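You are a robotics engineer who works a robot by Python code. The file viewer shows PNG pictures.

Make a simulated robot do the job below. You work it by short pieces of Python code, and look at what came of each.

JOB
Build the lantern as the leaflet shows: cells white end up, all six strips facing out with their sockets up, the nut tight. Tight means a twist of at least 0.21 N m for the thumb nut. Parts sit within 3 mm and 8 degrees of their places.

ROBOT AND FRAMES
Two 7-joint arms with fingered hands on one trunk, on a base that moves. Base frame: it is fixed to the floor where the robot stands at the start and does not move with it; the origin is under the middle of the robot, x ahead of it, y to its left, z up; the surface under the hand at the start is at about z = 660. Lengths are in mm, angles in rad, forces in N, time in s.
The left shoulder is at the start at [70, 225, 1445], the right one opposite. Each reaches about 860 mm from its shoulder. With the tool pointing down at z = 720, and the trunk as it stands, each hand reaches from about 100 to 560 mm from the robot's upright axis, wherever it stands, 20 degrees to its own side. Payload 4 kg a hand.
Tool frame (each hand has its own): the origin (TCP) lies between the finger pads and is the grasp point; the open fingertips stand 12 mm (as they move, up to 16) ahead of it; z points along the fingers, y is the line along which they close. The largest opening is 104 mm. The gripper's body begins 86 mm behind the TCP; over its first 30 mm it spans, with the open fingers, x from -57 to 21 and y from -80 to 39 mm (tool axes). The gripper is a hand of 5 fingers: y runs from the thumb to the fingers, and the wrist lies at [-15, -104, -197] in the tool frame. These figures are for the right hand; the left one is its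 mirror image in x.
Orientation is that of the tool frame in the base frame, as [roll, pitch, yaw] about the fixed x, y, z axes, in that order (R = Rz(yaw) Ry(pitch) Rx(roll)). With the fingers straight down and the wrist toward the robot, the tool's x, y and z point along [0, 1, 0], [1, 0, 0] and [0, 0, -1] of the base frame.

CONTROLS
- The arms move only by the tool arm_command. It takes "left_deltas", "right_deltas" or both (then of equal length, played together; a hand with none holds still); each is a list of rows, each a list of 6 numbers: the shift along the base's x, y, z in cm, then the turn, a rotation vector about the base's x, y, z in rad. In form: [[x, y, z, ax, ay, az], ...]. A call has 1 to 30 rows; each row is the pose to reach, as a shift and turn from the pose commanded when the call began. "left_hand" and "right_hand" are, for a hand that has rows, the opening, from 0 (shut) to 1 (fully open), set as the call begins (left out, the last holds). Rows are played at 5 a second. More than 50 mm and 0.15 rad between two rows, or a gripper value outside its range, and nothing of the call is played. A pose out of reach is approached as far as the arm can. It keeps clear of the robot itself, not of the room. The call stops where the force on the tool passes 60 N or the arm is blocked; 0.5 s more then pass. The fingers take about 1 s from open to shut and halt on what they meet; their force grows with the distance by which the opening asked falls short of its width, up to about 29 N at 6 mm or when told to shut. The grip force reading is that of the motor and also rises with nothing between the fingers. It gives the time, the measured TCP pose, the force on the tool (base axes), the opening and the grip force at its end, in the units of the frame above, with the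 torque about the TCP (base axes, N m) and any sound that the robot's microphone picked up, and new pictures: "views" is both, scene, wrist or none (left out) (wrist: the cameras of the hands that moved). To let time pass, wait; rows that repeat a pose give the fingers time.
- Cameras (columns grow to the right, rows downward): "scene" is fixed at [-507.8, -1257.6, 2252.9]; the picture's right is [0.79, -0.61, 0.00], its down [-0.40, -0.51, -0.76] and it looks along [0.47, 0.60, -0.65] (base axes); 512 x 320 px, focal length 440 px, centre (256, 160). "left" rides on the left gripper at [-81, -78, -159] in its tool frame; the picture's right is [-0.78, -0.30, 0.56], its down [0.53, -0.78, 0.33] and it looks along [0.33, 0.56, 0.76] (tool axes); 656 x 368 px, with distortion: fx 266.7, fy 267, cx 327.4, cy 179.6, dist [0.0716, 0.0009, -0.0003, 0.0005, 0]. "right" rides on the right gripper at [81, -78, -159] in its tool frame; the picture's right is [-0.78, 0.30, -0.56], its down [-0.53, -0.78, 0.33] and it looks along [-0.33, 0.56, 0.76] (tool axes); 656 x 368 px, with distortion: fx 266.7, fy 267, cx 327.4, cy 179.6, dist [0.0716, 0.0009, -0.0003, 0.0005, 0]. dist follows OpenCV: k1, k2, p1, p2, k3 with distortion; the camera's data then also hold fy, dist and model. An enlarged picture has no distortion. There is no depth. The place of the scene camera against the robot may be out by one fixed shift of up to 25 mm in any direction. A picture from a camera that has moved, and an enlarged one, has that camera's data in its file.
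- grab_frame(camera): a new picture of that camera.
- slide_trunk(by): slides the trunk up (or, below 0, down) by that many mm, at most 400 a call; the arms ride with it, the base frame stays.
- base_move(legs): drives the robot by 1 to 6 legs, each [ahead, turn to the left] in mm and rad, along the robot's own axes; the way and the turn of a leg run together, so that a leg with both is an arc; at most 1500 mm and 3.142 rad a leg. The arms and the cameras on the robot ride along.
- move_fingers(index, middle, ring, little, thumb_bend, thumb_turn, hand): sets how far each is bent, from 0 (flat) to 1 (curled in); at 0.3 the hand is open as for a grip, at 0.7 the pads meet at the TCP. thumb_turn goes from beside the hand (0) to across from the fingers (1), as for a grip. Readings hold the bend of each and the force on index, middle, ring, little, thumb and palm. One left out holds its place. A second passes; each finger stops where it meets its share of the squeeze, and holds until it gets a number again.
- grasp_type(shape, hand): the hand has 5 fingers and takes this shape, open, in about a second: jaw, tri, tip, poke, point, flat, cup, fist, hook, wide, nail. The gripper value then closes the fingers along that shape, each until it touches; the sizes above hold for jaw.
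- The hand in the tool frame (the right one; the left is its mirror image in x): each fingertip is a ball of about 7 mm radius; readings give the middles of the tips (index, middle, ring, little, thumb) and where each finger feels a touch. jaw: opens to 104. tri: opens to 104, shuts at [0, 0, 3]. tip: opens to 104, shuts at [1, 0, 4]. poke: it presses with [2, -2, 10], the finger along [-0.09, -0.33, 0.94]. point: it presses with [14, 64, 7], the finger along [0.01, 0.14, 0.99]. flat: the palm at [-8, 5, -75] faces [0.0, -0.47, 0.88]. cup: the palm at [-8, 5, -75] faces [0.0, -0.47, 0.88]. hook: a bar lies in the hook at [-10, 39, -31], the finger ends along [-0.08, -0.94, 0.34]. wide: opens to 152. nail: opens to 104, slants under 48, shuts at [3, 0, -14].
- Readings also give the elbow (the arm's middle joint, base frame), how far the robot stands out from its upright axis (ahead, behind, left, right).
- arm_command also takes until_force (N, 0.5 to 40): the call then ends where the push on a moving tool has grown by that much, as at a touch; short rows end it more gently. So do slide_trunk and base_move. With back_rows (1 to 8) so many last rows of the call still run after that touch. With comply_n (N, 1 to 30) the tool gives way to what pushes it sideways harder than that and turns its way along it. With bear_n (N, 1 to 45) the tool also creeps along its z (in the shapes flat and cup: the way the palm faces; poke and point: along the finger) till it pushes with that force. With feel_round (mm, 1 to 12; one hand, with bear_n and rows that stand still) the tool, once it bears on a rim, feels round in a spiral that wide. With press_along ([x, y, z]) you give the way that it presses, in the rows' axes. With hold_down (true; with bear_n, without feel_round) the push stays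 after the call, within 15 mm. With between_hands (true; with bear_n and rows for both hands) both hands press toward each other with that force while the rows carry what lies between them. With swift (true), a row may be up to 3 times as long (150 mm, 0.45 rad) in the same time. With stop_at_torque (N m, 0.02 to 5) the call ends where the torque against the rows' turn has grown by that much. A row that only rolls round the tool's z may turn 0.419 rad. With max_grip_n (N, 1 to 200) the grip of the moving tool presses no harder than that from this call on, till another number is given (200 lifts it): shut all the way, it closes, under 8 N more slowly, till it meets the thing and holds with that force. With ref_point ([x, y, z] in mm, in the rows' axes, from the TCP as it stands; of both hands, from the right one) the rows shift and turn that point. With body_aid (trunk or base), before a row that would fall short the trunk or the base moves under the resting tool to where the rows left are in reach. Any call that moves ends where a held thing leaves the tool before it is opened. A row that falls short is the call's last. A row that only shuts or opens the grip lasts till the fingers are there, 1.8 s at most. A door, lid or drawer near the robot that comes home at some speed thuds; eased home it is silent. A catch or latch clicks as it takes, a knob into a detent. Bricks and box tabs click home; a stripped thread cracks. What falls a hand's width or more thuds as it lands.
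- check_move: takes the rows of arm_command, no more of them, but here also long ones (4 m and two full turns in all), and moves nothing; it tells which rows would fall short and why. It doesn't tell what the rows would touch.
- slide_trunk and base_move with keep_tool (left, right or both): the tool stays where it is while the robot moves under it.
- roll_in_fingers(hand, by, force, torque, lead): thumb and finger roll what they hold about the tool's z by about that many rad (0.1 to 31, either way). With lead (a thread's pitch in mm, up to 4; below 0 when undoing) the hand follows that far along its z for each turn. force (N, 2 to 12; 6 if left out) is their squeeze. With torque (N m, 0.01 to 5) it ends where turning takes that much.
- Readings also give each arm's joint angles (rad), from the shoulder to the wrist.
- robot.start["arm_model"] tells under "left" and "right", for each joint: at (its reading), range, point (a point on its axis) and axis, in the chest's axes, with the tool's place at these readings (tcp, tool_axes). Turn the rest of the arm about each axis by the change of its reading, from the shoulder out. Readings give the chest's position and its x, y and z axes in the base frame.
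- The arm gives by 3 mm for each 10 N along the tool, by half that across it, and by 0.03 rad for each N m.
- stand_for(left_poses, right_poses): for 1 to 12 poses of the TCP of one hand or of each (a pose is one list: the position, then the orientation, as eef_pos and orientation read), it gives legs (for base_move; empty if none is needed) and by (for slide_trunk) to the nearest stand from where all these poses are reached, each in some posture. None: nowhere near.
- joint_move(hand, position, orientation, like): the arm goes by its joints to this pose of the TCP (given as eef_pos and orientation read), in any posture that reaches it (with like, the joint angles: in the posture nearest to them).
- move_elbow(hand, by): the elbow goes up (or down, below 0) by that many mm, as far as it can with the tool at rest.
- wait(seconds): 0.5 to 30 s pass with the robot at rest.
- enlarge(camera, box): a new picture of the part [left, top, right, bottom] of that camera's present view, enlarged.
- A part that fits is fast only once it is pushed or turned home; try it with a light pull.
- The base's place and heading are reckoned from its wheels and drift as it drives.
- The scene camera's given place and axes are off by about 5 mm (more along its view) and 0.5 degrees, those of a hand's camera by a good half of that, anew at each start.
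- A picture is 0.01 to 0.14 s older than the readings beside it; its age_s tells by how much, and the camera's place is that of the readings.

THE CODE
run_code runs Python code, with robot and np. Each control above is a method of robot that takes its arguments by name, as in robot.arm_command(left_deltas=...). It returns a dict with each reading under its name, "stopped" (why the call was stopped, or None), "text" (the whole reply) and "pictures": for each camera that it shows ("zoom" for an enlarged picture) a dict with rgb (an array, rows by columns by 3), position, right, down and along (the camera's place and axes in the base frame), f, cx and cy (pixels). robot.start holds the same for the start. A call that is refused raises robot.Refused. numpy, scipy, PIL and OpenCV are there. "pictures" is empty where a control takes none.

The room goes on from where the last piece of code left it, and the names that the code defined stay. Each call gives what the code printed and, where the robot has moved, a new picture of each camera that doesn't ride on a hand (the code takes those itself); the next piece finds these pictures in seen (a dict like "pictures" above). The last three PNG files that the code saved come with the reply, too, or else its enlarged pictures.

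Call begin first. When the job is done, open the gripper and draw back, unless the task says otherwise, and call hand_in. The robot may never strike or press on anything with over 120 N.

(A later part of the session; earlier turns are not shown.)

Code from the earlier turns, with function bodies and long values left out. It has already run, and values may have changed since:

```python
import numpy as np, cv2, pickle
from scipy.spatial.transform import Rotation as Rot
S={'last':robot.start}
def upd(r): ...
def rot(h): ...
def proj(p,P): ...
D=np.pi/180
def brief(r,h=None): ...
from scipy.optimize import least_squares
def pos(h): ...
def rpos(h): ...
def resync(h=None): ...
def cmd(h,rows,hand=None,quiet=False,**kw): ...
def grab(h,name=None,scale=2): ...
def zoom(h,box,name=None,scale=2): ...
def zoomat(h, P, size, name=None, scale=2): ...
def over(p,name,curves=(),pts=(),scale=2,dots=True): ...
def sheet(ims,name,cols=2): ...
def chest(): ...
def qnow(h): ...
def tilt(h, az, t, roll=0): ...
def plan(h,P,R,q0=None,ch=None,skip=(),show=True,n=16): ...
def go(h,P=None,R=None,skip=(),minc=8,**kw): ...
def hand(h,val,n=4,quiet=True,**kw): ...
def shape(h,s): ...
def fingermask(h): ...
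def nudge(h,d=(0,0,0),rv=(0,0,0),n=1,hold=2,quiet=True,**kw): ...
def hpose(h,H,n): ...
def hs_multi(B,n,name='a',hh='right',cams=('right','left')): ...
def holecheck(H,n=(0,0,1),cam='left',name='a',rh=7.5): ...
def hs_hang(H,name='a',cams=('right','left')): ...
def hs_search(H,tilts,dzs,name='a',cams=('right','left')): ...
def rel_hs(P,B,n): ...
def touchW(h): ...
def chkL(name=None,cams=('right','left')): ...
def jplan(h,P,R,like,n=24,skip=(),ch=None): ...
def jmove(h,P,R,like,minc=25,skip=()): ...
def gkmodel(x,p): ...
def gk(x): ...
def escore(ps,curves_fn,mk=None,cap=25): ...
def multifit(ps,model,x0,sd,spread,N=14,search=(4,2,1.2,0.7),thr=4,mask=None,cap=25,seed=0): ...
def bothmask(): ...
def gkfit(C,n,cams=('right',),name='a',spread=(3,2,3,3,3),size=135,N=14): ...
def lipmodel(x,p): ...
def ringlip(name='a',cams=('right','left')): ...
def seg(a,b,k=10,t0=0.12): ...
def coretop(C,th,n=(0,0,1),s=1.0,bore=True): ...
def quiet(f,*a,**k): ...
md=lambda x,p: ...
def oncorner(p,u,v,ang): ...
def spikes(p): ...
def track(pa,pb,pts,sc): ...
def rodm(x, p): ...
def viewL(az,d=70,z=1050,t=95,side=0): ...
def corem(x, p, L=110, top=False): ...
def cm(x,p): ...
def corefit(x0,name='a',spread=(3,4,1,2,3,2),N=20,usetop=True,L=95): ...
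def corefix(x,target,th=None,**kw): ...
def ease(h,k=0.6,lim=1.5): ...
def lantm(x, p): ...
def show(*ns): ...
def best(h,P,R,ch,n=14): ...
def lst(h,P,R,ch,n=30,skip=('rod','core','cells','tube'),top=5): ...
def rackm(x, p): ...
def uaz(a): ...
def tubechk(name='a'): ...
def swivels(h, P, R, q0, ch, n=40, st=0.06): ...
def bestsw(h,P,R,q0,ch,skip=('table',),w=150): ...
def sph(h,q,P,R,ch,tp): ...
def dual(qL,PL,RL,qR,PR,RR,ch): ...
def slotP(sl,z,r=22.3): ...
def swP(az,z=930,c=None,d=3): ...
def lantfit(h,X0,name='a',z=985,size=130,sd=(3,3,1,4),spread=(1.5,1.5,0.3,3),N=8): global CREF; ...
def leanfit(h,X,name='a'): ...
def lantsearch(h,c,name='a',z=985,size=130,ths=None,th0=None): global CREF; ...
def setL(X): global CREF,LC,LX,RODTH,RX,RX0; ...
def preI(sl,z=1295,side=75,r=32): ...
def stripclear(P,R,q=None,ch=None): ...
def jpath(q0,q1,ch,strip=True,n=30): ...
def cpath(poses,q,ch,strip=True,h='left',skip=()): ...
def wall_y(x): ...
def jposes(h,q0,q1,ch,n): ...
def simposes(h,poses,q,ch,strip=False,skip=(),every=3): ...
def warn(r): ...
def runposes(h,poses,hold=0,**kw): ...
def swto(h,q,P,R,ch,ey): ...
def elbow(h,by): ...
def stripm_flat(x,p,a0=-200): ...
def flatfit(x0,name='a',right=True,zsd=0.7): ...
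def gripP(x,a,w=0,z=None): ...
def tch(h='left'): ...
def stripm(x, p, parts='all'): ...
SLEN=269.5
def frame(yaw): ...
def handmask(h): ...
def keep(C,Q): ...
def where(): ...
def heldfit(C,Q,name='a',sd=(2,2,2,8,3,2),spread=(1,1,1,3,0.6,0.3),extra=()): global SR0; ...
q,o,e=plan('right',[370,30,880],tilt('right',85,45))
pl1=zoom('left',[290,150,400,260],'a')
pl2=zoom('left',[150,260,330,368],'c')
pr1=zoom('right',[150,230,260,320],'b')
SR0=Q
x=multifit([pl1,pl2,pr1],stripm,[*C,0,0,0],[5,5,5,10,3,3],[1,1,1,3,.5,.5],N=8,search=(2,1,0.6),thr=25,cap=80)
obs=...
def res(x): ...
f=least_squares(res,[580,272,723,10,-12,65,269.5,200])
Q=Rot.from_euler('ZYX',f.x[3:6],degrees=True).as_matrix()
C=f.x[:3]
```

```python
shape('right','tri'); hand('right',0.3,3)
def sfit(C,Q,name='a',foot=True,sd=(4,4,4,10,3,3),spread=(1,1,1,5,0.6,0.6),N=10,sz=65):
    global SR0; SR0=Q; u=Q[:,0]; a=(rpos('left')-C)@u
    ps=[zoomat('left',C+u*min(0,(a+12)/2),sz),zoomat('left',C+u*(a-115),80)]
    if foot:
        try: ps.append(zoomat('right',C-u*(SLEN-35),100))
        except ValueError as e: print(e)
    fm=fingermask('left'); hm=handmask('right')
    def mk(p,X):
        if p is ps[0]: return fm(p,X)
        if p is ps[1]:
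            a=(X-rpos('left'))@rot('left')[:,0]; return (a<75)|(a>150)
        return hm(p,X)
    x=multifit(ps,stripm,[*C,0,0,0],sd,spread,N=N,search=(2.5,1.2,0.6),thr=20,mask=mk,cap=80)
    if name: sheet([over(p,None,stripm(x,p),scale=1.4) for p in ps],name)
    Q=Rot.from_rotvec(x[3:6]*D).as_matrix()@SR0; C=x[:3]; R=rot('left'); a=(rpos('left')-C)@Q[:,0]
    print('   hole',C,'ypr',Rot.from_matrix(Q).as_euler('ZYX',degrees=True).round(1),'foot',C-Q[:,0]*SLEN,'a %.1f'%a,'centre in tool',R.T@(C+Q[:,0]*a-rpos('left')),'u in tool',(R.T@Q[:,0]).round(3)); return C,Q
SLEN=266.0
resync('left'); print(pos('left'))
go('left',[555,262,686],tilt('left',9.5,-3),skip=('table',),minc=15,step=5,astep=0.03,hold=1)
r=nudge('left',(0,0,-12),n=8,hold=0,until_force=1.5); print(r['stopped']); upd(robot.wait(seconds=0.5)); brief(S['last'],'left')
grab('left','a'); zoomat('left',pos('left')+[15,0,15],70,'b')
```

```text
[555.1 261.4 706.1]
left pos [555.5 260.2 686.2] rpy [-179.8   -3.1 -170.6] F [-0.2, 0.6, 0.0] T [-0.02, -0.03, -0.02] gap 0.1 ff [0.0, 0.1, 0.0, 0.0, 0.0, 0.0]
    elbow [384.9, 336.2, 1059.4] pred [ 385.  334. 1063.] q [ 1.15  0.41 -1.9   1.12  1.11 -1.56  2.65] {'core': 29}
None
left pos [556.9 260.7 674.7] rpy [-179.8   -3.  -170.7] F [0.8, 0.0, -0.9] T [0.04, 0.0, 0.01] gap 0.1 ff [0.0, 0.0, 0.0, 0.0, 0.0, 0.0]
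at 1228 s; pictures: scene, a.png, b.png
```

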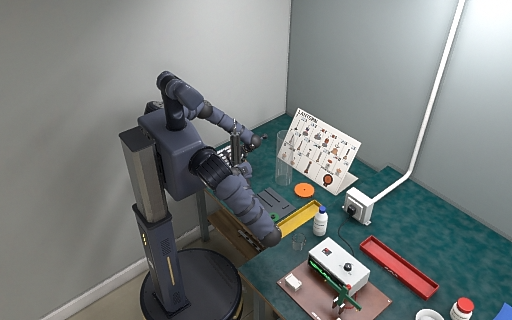

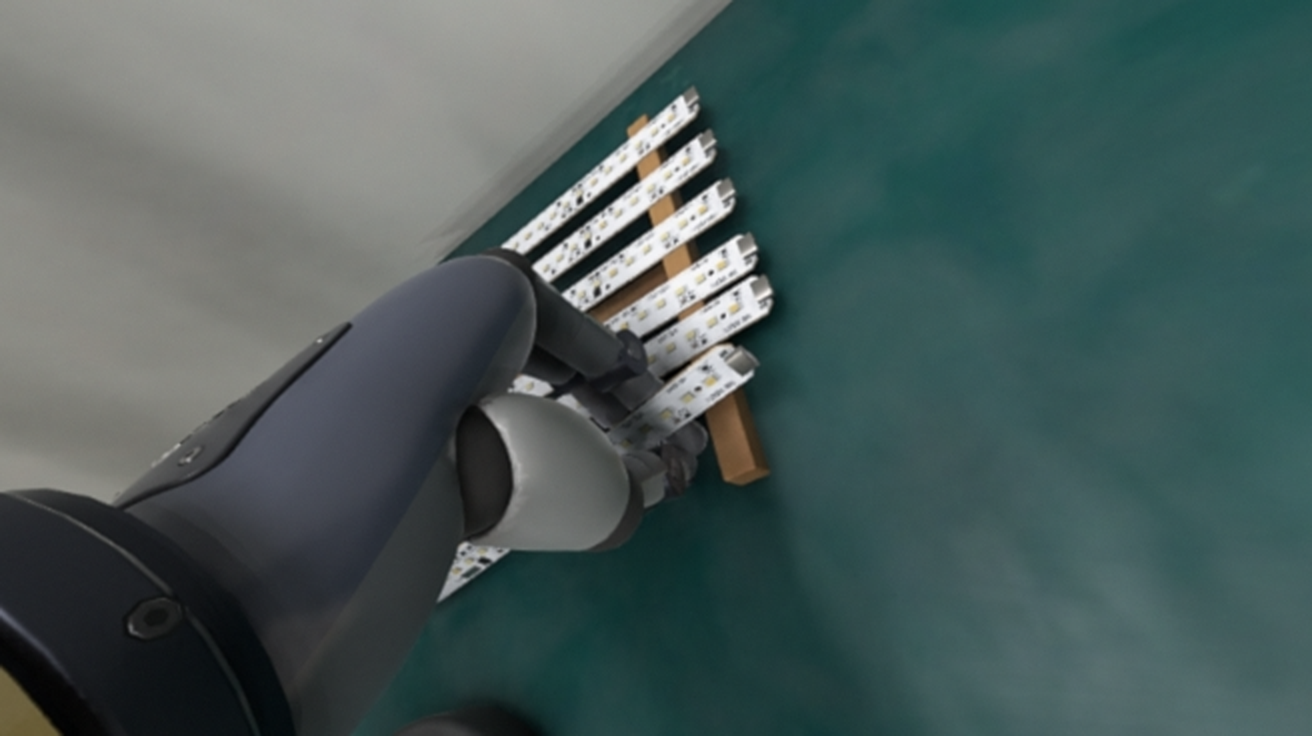

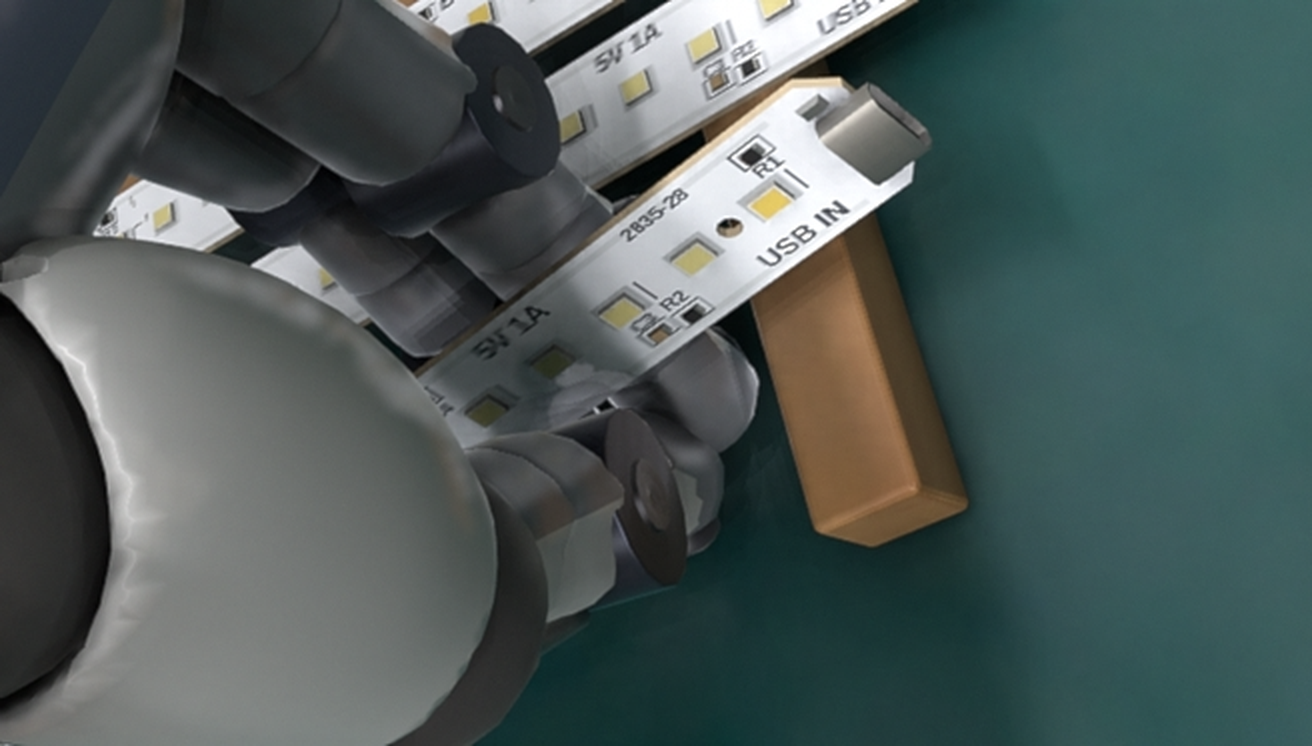

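```python
def ypr(y,p,r): return Rot.from_euler('ZYX',[y,p,r],degrees=True).as_matrix()
C,Q=sfit(np.array([586,267,690.]),ypr(9.5,-4.5,62),name=None,N=20,spread=(2,2,2,8,1,1))
r=hand('left',0.06,5); tch()
C,Q=sfit(C-[0,0,6],Q,N=20,spread=(2,2,3,8,1,1))
```

```text
scores [6525, 6420, 6284, 5831, 5719, 5297]
   edgefit [584.17 269.36 694.84   5.28  -0.82   0.8 ] inl [19, 1, 0, 0, 20, 2, 0, 0, 5, 3, 12, 0, 0, 0, 0, 0, 0, 1, 4, 0, 0, 0, 0, 0, 0, 0, 0, 0, 0, 0, 0, 6, 0, 0, 0, 5]
   hole [584.17 269.36 694.84] ypr [ 9.8 -6.2 67.1] foot [323.6  224.25 666.12] a -30.4 centre in tool [  2.76   3.81 -16.75] u in tool [-0.99  0.01 -0.16]
   tips [[-8.9, 10.3, 3.5], [9.0, 10.4, 4.0]] [0.1, -11.3, 3.0] touch None ff [0.0, 0.0, 0.1, 0.1, 0.0, 0.0]
   scores [7423, 7113, 6483, 6314, 5807, 5637]
   edgefit [582.37 267.53 682.71 -18.43   2.1   -0.44] inl [22, 1, 0, 0, 22, 5, 0, 0, 2, 2, 7, 0, 0, 1, 15, 0, 0, 0, 3, 0, 0, 0, 0, 0, 0, 0, 5, 22, 0, 0, 3, 22, 0, 0, 0, 8]
   hole [582.37 267.53 682.71] ypr [10.5 -0.8 49.3] foot [320.83 219.16 678.8 ] a -26.4 centre in tool [ 0.55  2.06 -7.51] u in tool [-1.    0.02 -0.07]
at 1229 s; pictures: scene, a.png
```

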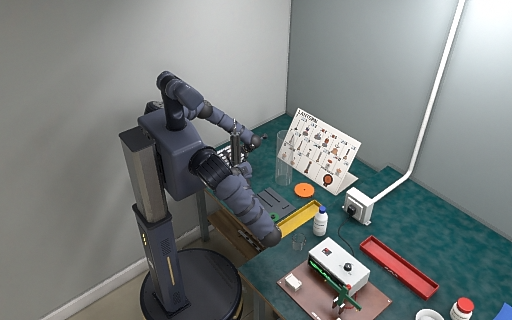

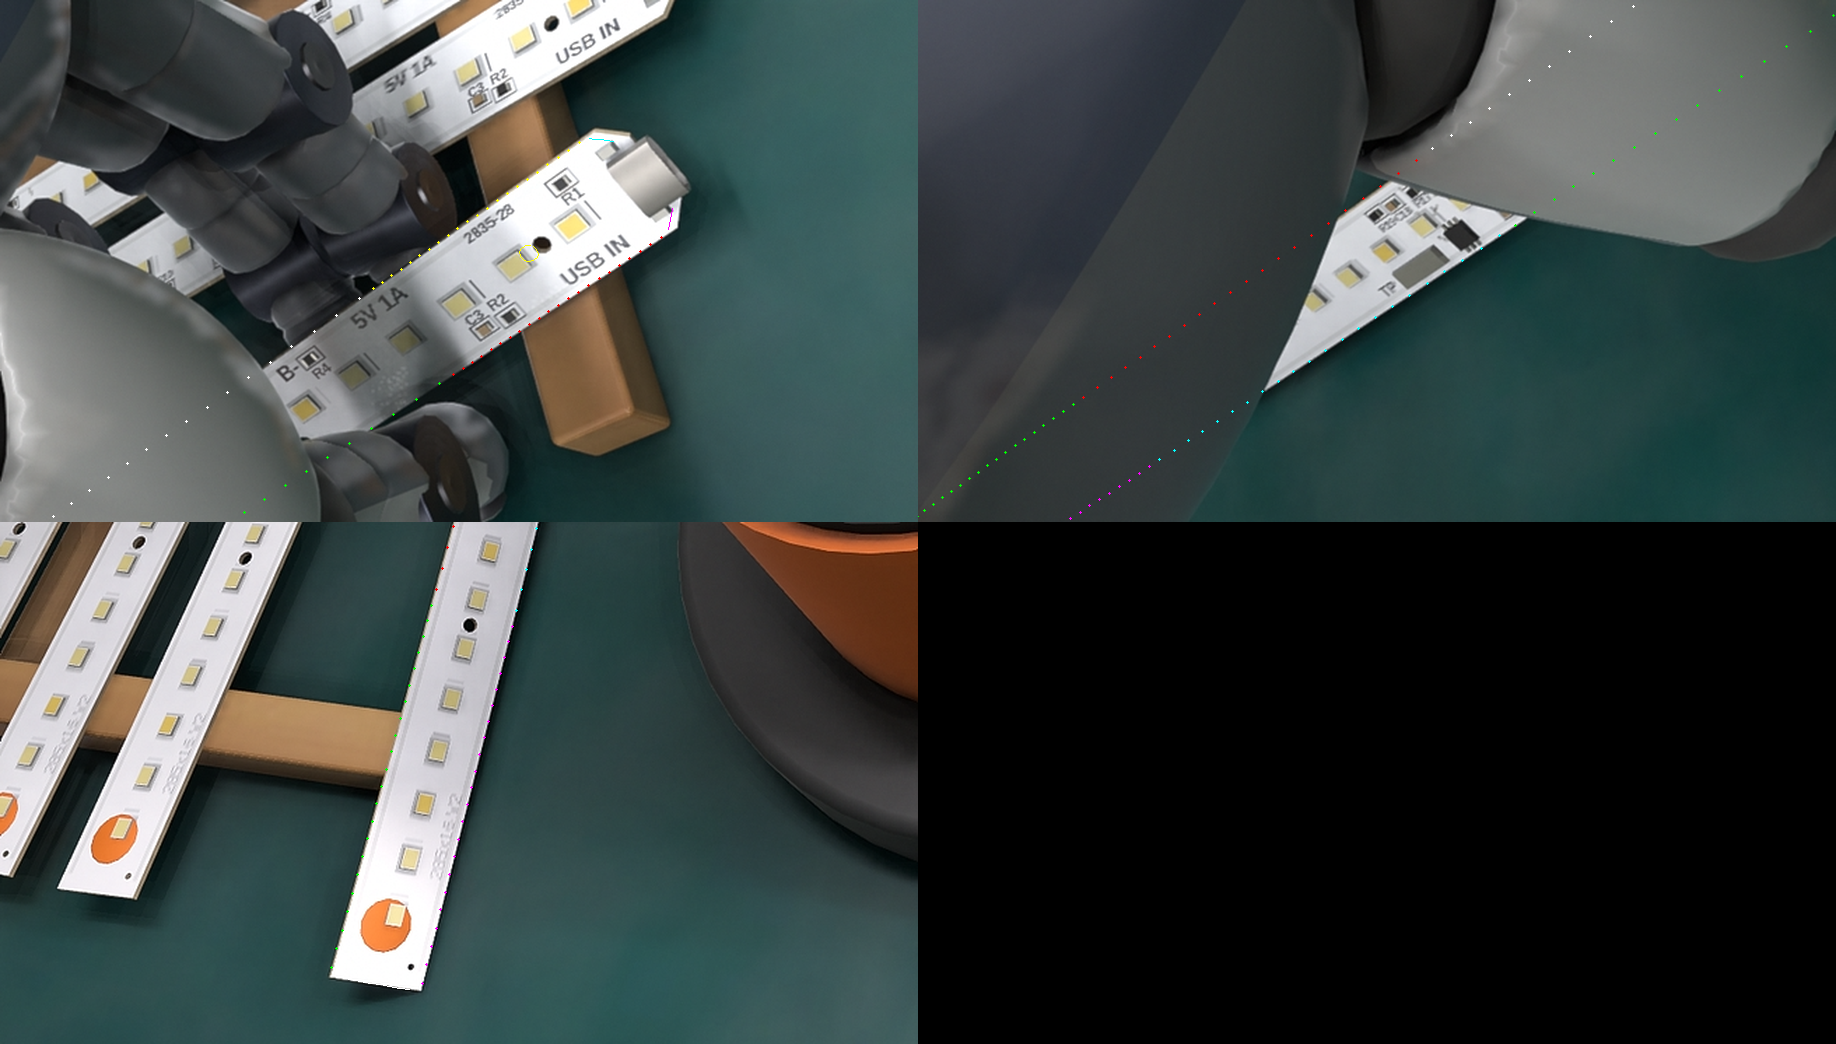

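```python
v=np.array([-np.sin(10*D),np.cos(10*D),0])
r=cmd('left',[[*(-v*0.1*k/2),0,0,0] for k in (1,2,3,3,3)],hand=0.095,quiet=True); tch()
r=nudge('left',np.r_[-v[:2]*1.5,9],n=6,hold=2); brief(r,'left'); tch()
C,Q=sfit(np.array([585.5,267.5,680.5]),ypr(10,-2.5,58),N=24,spread=(2,2,2,8,1,1))
```

```text
tips [[-9.0, 11.8, 4.3], [8.8, 11.6, 4.0]] [0.1, -13.4, 3.3] touch None ff [0.0, 0.0, 0.0, 0.1, 0.1, 0.1]
left pos [556.2 258.7 683. ] rpy [-179.8   -3.  -170.7] F [-0.4, 0.5, 0.3] T [0.0, -0.01, -0.01] gap 10.0 ff [0.0, 0.0, 0.0, 0.1, 0.0, 0.0]
   tips [[-9.0, 11.8, 4.3], [8.8, 11.6, 4.0]] [0.1, -13.4, 3.3] touch None ff [0.0, 0.0, 0.0, 0.1, 0.0, 0.0]
   scores [11726, 11305, 11201, 7841, 7669, 6269]
   edgefit [587.08 262.96 680.28  -7.82   0.52   0.02] inl [19, 2, 0, 0, 19, 7, 0, 0, 0, 0, 6, 0, 0, 0, 18, 0, 0, 0, 7, 0, 0, 0, 0, 0, 0, 0, 5, 22, 0, 0, 3, 21, 0, 0, 0, 2]
   hole [587.08 262.96 680.28] ypr [10.2 -0.6 50.4] foot [325.32 215.72 677.42] a -31.1 centre in tool [-0.21 -1.28  3.05] u in tool [-1.    0.02 -0.06]
at 1232 s; pictures: scene, a.png
```

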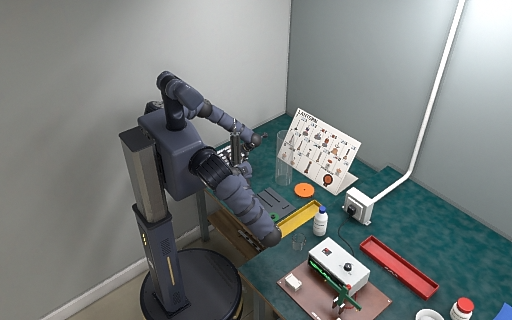

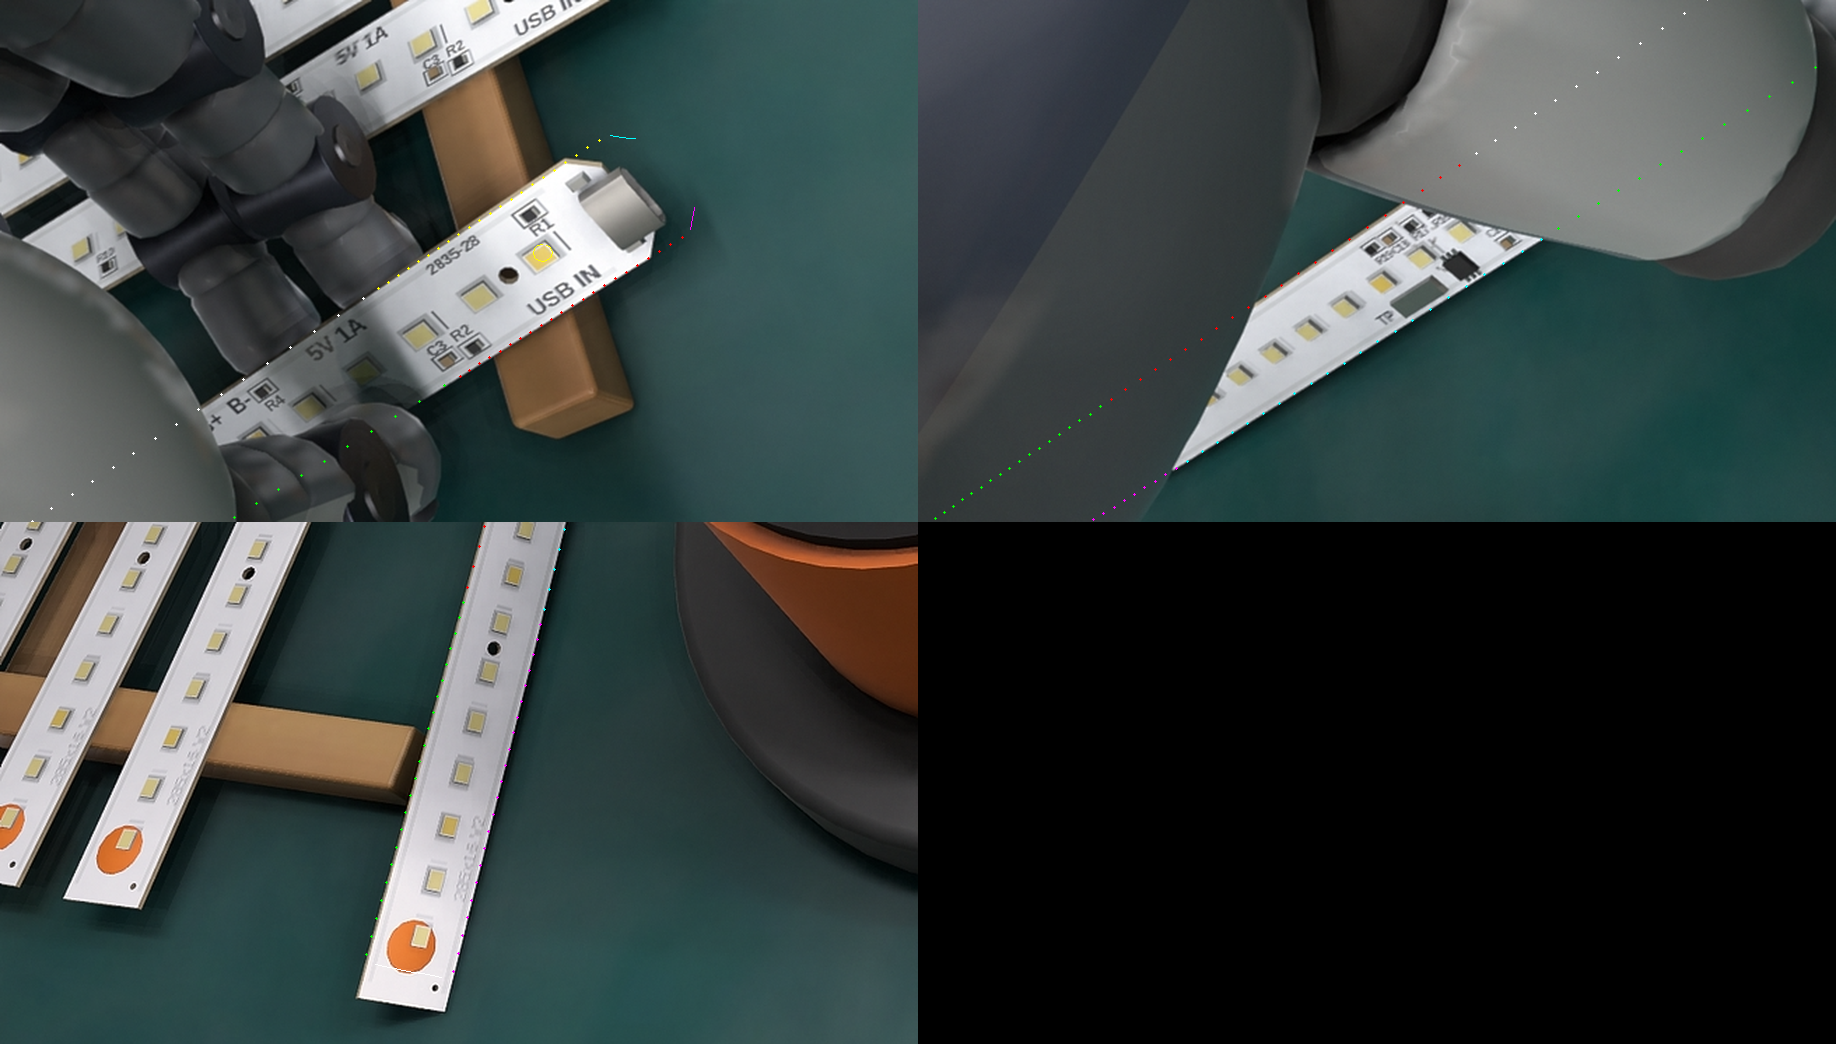

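```python
r=cmd('left',[[0,0,0.03*k,0,0,0] for k in (1,2,3,3)],hand=0.05,quiet=True,max_grip_n=5); tch()
r=hand('left',0.0,6,max_grip_n=5); brief(r,'left'); tch()
zoomat('left',pos('left')+[15,0,0],60,'b')
C,Q=sfit(np.array([582,263,681.]),ypr(10,-2.5,85),N=24,spread=(2,2,2,8,1,1))
```

```text
tips [[-9.2, 10.0, 1.9], [9.4, 8.1, 3.2]] [-0.8, -5.5, 2.1] touch [[-9.0, 1.4, 3.4], [8.3, 1.9, 2.3], None, None, [-1.0, -0.4, 1.8]] ff [0.6, 1.2, 0.0, 0.0, 1.8, 0.0]
left pos [556.7 258.2 684.9] rpy [-179.8   -3.  -170.7] F [-0.5, -0.2, 0.0] T [-0.01, 0.0, 0.0] gap 6.3 ff [0.6, 1.3, 0.1, 0.0, 1.8, 0.1]
   tips [[-9.2, 10.0, 1.9], [8.0, 7.6, 3.8]] [-0.8, -5.5, 2.1] touch [[-9.4, 1.2, 3.5], [8.3, 1.8, 2.3], None, None, [-1.4, -0.3, 2.3]] ff [0.6, 1.3, 0.1, 0.0, 1.8, 0.1]
   scores [11699, 11668, 11638, 11502, 10953, 10911]
   edgefit [581.79 262.76 684.85  -2.81   0.82   1.67] inl [20, 0, 0, 0, 20, 4, 0, 0, 0, 0, 4, 0, 0, 1, 16, 0, 0, 1, 11, 0, 0, 0, 0, 0, 0, 0, 5, 22, 0, 0, 4, 22, 0, 0, 0, 8]
   hole [581.79 262.76 684.85] ypr [11.8 -1.2 82.4] foot [321.42 208.58 679.45] a -25.5 centre in tool [-0.07 -0.64  0.56] u in tool [-1.    0.04 -0.07]
at 1236 s; pictures: scene, b.png, a.png
```

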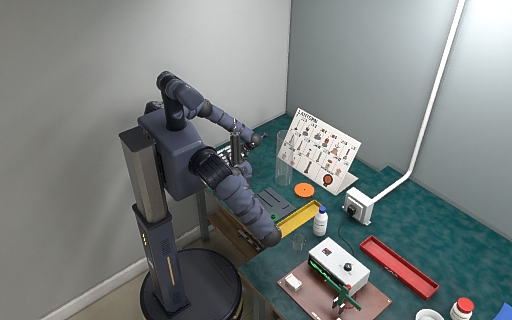

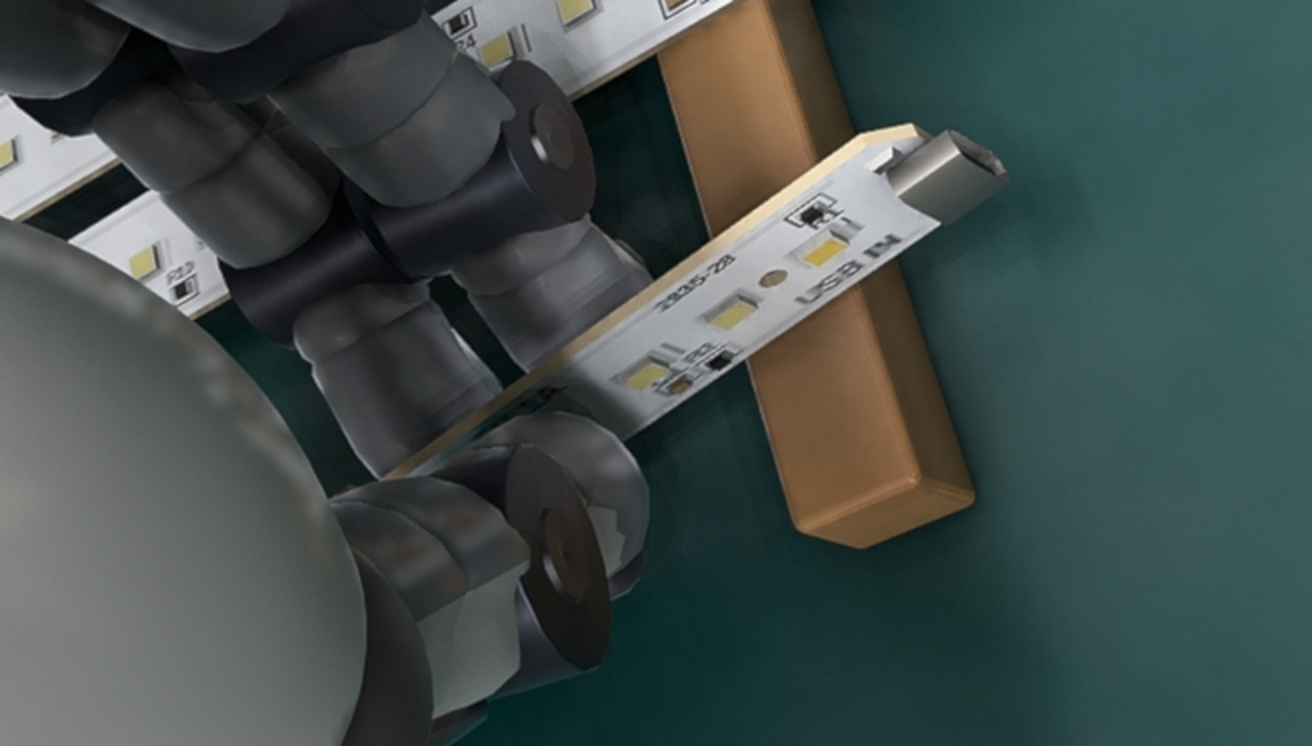

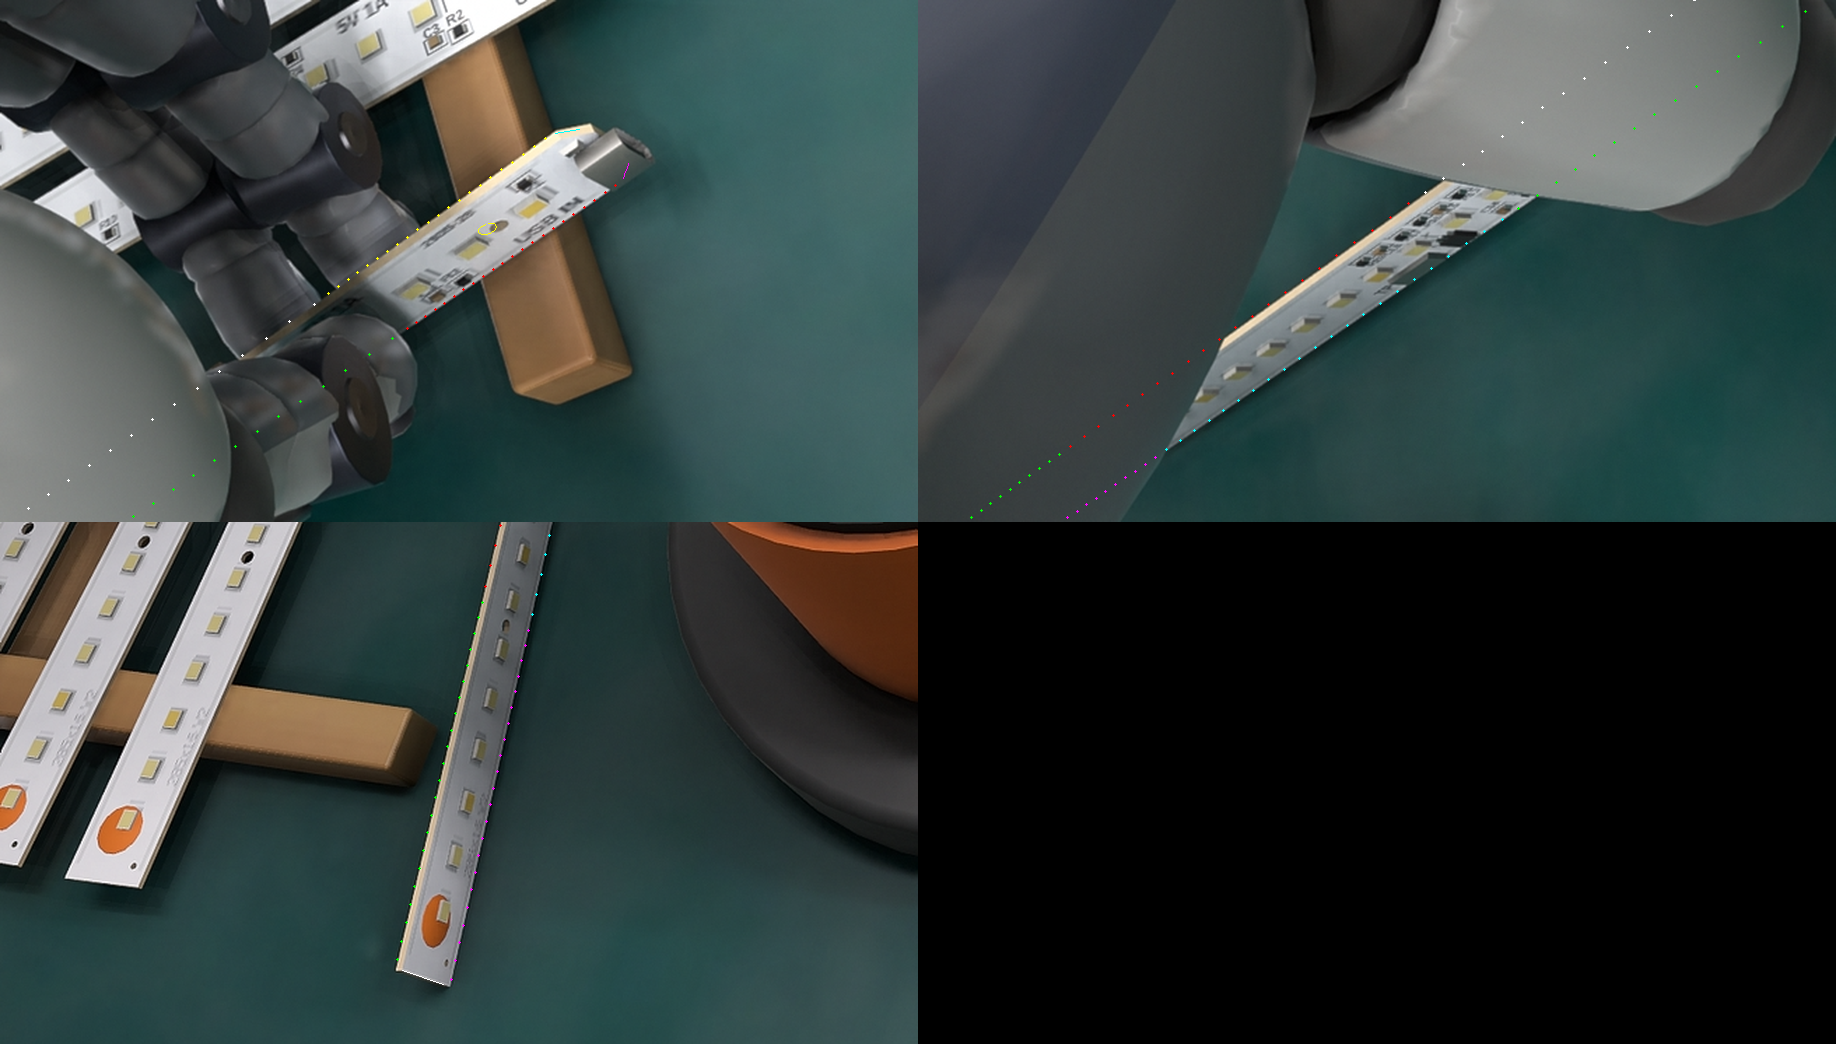

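```python
def stripm(x,p):
    Q=Rot.from_rotvec(np.array(x[3:6])*D).as_matrix()@SR0; u,v,n=Q.T; c=np.array(x[:3])
    d0=p['position']-np.array(SC0); fr=(d0@SR0[:,2])>0; side=np.sign(d0@SR0[:,1])
    f=lambda a,w,t: c+u*a+v*w-n*t
    tf=0 if fr else 1.6; out=[]
    for s in (-1,1):
        t=(1.6-tf) if s==side else tf      # silhouette
        out+=[seg(f(-20,8*s,t),f(15,8*s,t),22,0.02),seg(f(-110,8*s,t),f(-20,8*s,t),22,0.02),seg(f(-200,8*s,t),f(-110,8*s,t),22,0.02),seg(f(-SLEN,8*s,t),f(-200,8*s,t),22,0.02)]
    s=side; out+=[seg(f(-20,8*s,tf),f(15,8*s,tf),14,0.02),seg(f(-SLEN,8*s,tf),f(-200,8*s,tf),14,0.02)]
    circ_=lambda a: np.array([f(a+1.15*np.cos(t),1.15*np.sin(t),tf) for t in np.linspace(0,6,24)])
    out+=[seg(f(15.3,8*s,tf),f(18,5.3*s,tf),8),circ_(0),circ_(-201.8),seg(f(-SLEN,-8,tf),f(-SLEN,8,tf),16)]
    return out
def sfit(C,Q,name='a',foot=True,sd=(4,4,4,10,3,3),spread=(1,1,1,5,0.6,0.6),N=10,sz=60):
    global SR0,SC0; SR0=Q; SC0=C; u=Q[:,0]; a=(rpos('left')-C)@u
    ps=[zoomat('left',C+u*min(0,(a+12)/2),sz),zoomat('left',C+u*(a-115),80)]
    if foot:
        try: ps.append(zoomat('right',C-u*(SLEN-35),100))
        except ValueError as e: print(e)
    fm=fingermask('left'); hm=handmask('right')
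    def mk(p,X):
        if p is ps[0]: return fm(p,X)
        if p is ps[1]:
            a=(X-rpos('left'))@rot('left')[:,0]; return (a<75)|(a>150)
        return hm(p,X)
    x=multifit(ps,stripm,[*C,0,0,0],sd,spread,N=N,search=(2.5,1.2,0.6),thr=20,mask=mk,cap=80)
    if name: sheet([over(p,None,stripm(x,p),scale=1.4) for p in ps],name)
    Q=Rot.from_rotvec(x[3:6]*D).as_matrix()@SR0; C=x[:3]; R=rot('left'); a=(rpos('left')-C)@Q[:,0]
    print('   hole',C,'ypr',Rot.from_matrix(Q).as_euler('ZYX',degrees=True).round(1),'foot',C-Q[:,0]*SLEN,'a %.1f'%a,'centre in tool',R.T@(C+Q[:,0]*a-rpos('left')),'u in tool',(R.T@Q[:,0]).round(3),'n in tool',(R.T@Q[:,2]).round(2)); keep(C,Q); return C,Q
C,Q=sfit(np.array([583,264,681.]),ypr(11.5,-2.5,88),N=24,spread=(2,2,2,6,1,1))
r=hand('left',0.0,5,max_grip_n=7); tch()
```

```text
scores [15255, 13838, 13193, 13184, 13005, 12957]
   edgefit [582.59 263.14 682.96  -0.46   0.6   -0.16] inl [20, 0, 0, 0, 20, 3, 0, 0, 6, 0, 7, 24, 0, 0, 0, 1, 11, 0, 0, 0, 1, 0, 0, 0, 0, 0, 0, 0, 0, 0, 6, 22, 0, 0, 4, 22, 0, 10, 0, 0, 10, 16]
   hole [582.59 263.14 682.96] ypr [11.4 -1.8 87.7] foot [321.92 210.8  674.51] a -26.3 centre in tool [-0.24 -0.24  2.76] u in tool [-1.    0.04 -0.09] n in tool [-0.03 -1.   -0.04]
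   tips [[-8.0, 8.4, 2.9], [8.1, 6.7, 2.7]] [-1.1, -5.8, 0.5] touch [[-7.2, 3.4, 1.5], [9.0, 1.6, 2.2], None, None, [0.0, -0.4, 2.4]] ff [1.4, 2.3, 0.0, 0.0, 3.8, 0.0]
at 1237 s; pictures: scene, a.png
```

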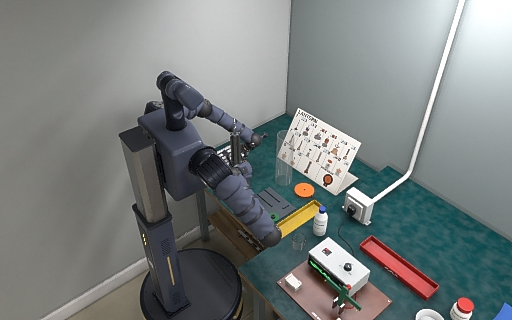

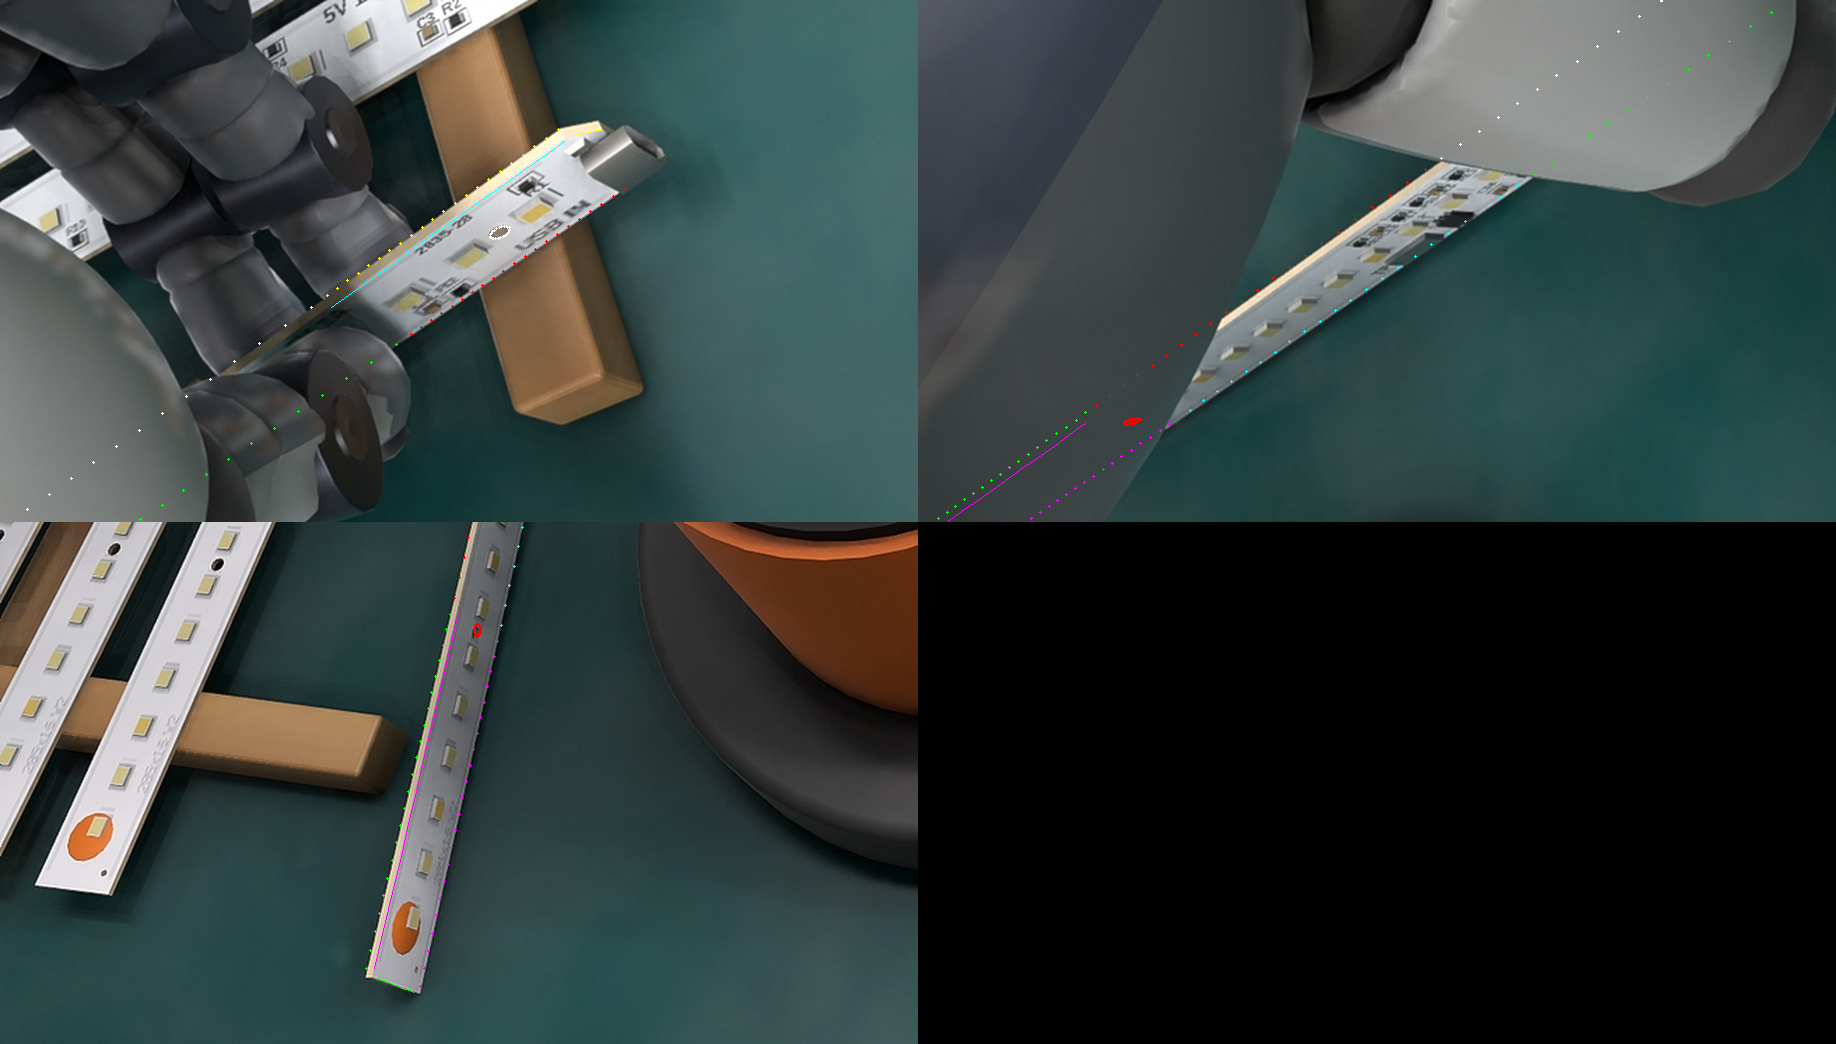

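```python
r=hand('left',0.0,4,max_grip_n=9); tch()
r=nudge('left',(0,0,22),n=6,hold=3); brief(r,'left'); tch()
C,Q=sfit(*where(),N=16,spread=(1,1,2,5,2,1),name=None)
upd(robot.wait(seconds=4)); tch()
C,Q=sfit(*where(),N=12,spread=(1,1,1,5,1,1))
```

```text
tips [[-9.0, 8.7, 2.9], [8.1, 6.7, 2.7]] [-1.0, -4.7, 1.2] touch [[-8.5, 2.6, 2.4], [7.9, 2.0, 1.6], None, None, [-0.3, 0.2, 1.6]] ff [2.1, 2.9, 0.0, 0.0, 5.0, 0.1]
left pos [557.2 258.9 707.2] rpy [-179.8   -3.  -170.7] F [0.6, -0.8, -0.4] T [0.0, 0.0, -0.04] gap 5.9 ff [2.2, 2.7, 0.1, 0.0, 5.0, 0.1]
   tips [[-9.0, 8.7, 2.9], [8.1, 6.7, 2.7]] [-1.0, -4.7, 1.2] touch [[-8.9, 3.8, 1.5], [7.8, 2.0, 2.2], None, None, [-0.6, 0.4, 2.3]] ff [2.2, 2.7, 0.1, 0.0, 5.0, 0.1]
   scores [7328, 6991, 6766, 5763, 5558, 5465]
   edgefit [581.09 266.09 703.37  -0.65   0.96   2.22] inl [14, 0, 0, 0, 8, 0, 0, 0, 8, 0, 4, 24, 0, 0, 0, 0, 5, 0, 0, 0, 0, 0, 0, 0, 0, 0, 0, 0, 0, 0, 0, 8, 0, 0, 0, 1, 0, 0, 0, 0, 0, 0]
   hole [581.09 266.09 703.37] ypr [13.6 -0.7 87.2] foot [322.56 203.61 699.93] a -24.9 centre in tool [-0.17  1.4   4.15] u in tool [-0.99  0.07 -0.07] n in tool [-0.07 -1.   -0.05]
   tips [[-9.0, 8.7, 2.9], [8.5, 7.3, 2.1]] [-1.0, -4.7, 1.2] touch [[-9.5, 3.3, 1.6], [9.2, 0.5, 1.8], None, None, [-0.7, 0.0, 1.5]] ff [2.6, 3.2, 0.0, 0.0, 5.6, 0.0]
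   scores [8419, 6903, 6600, 6419, 6333, 6321]
   edgefit [578.76 268.61 698.43  -3.27   1.84   3.15] inl [13, 0, 0, 0, 12, 0, 0, 0, 6, 0, 1, 24, 0, 0, 0, 1, 8, 0, 0, 0, 1, 0, 0, 0, 0, 0, 0, 0, 0, 0, 2, 5, 0, 0, 0, 0, 0, 0, 0, 0, 15, 0]
   hole [578.76 268.61 698.43] ypr [16.7  1.9 84.6] foot [324.13 192.17 707.18] a -23.6 centre in tool [0.24 3.1  7.91] u in tool [-0.99  0.13 -0.02] n in tool [-0.13 -0.99 -0.1 ]
at 1243 s; pictures: scene, a.png
```

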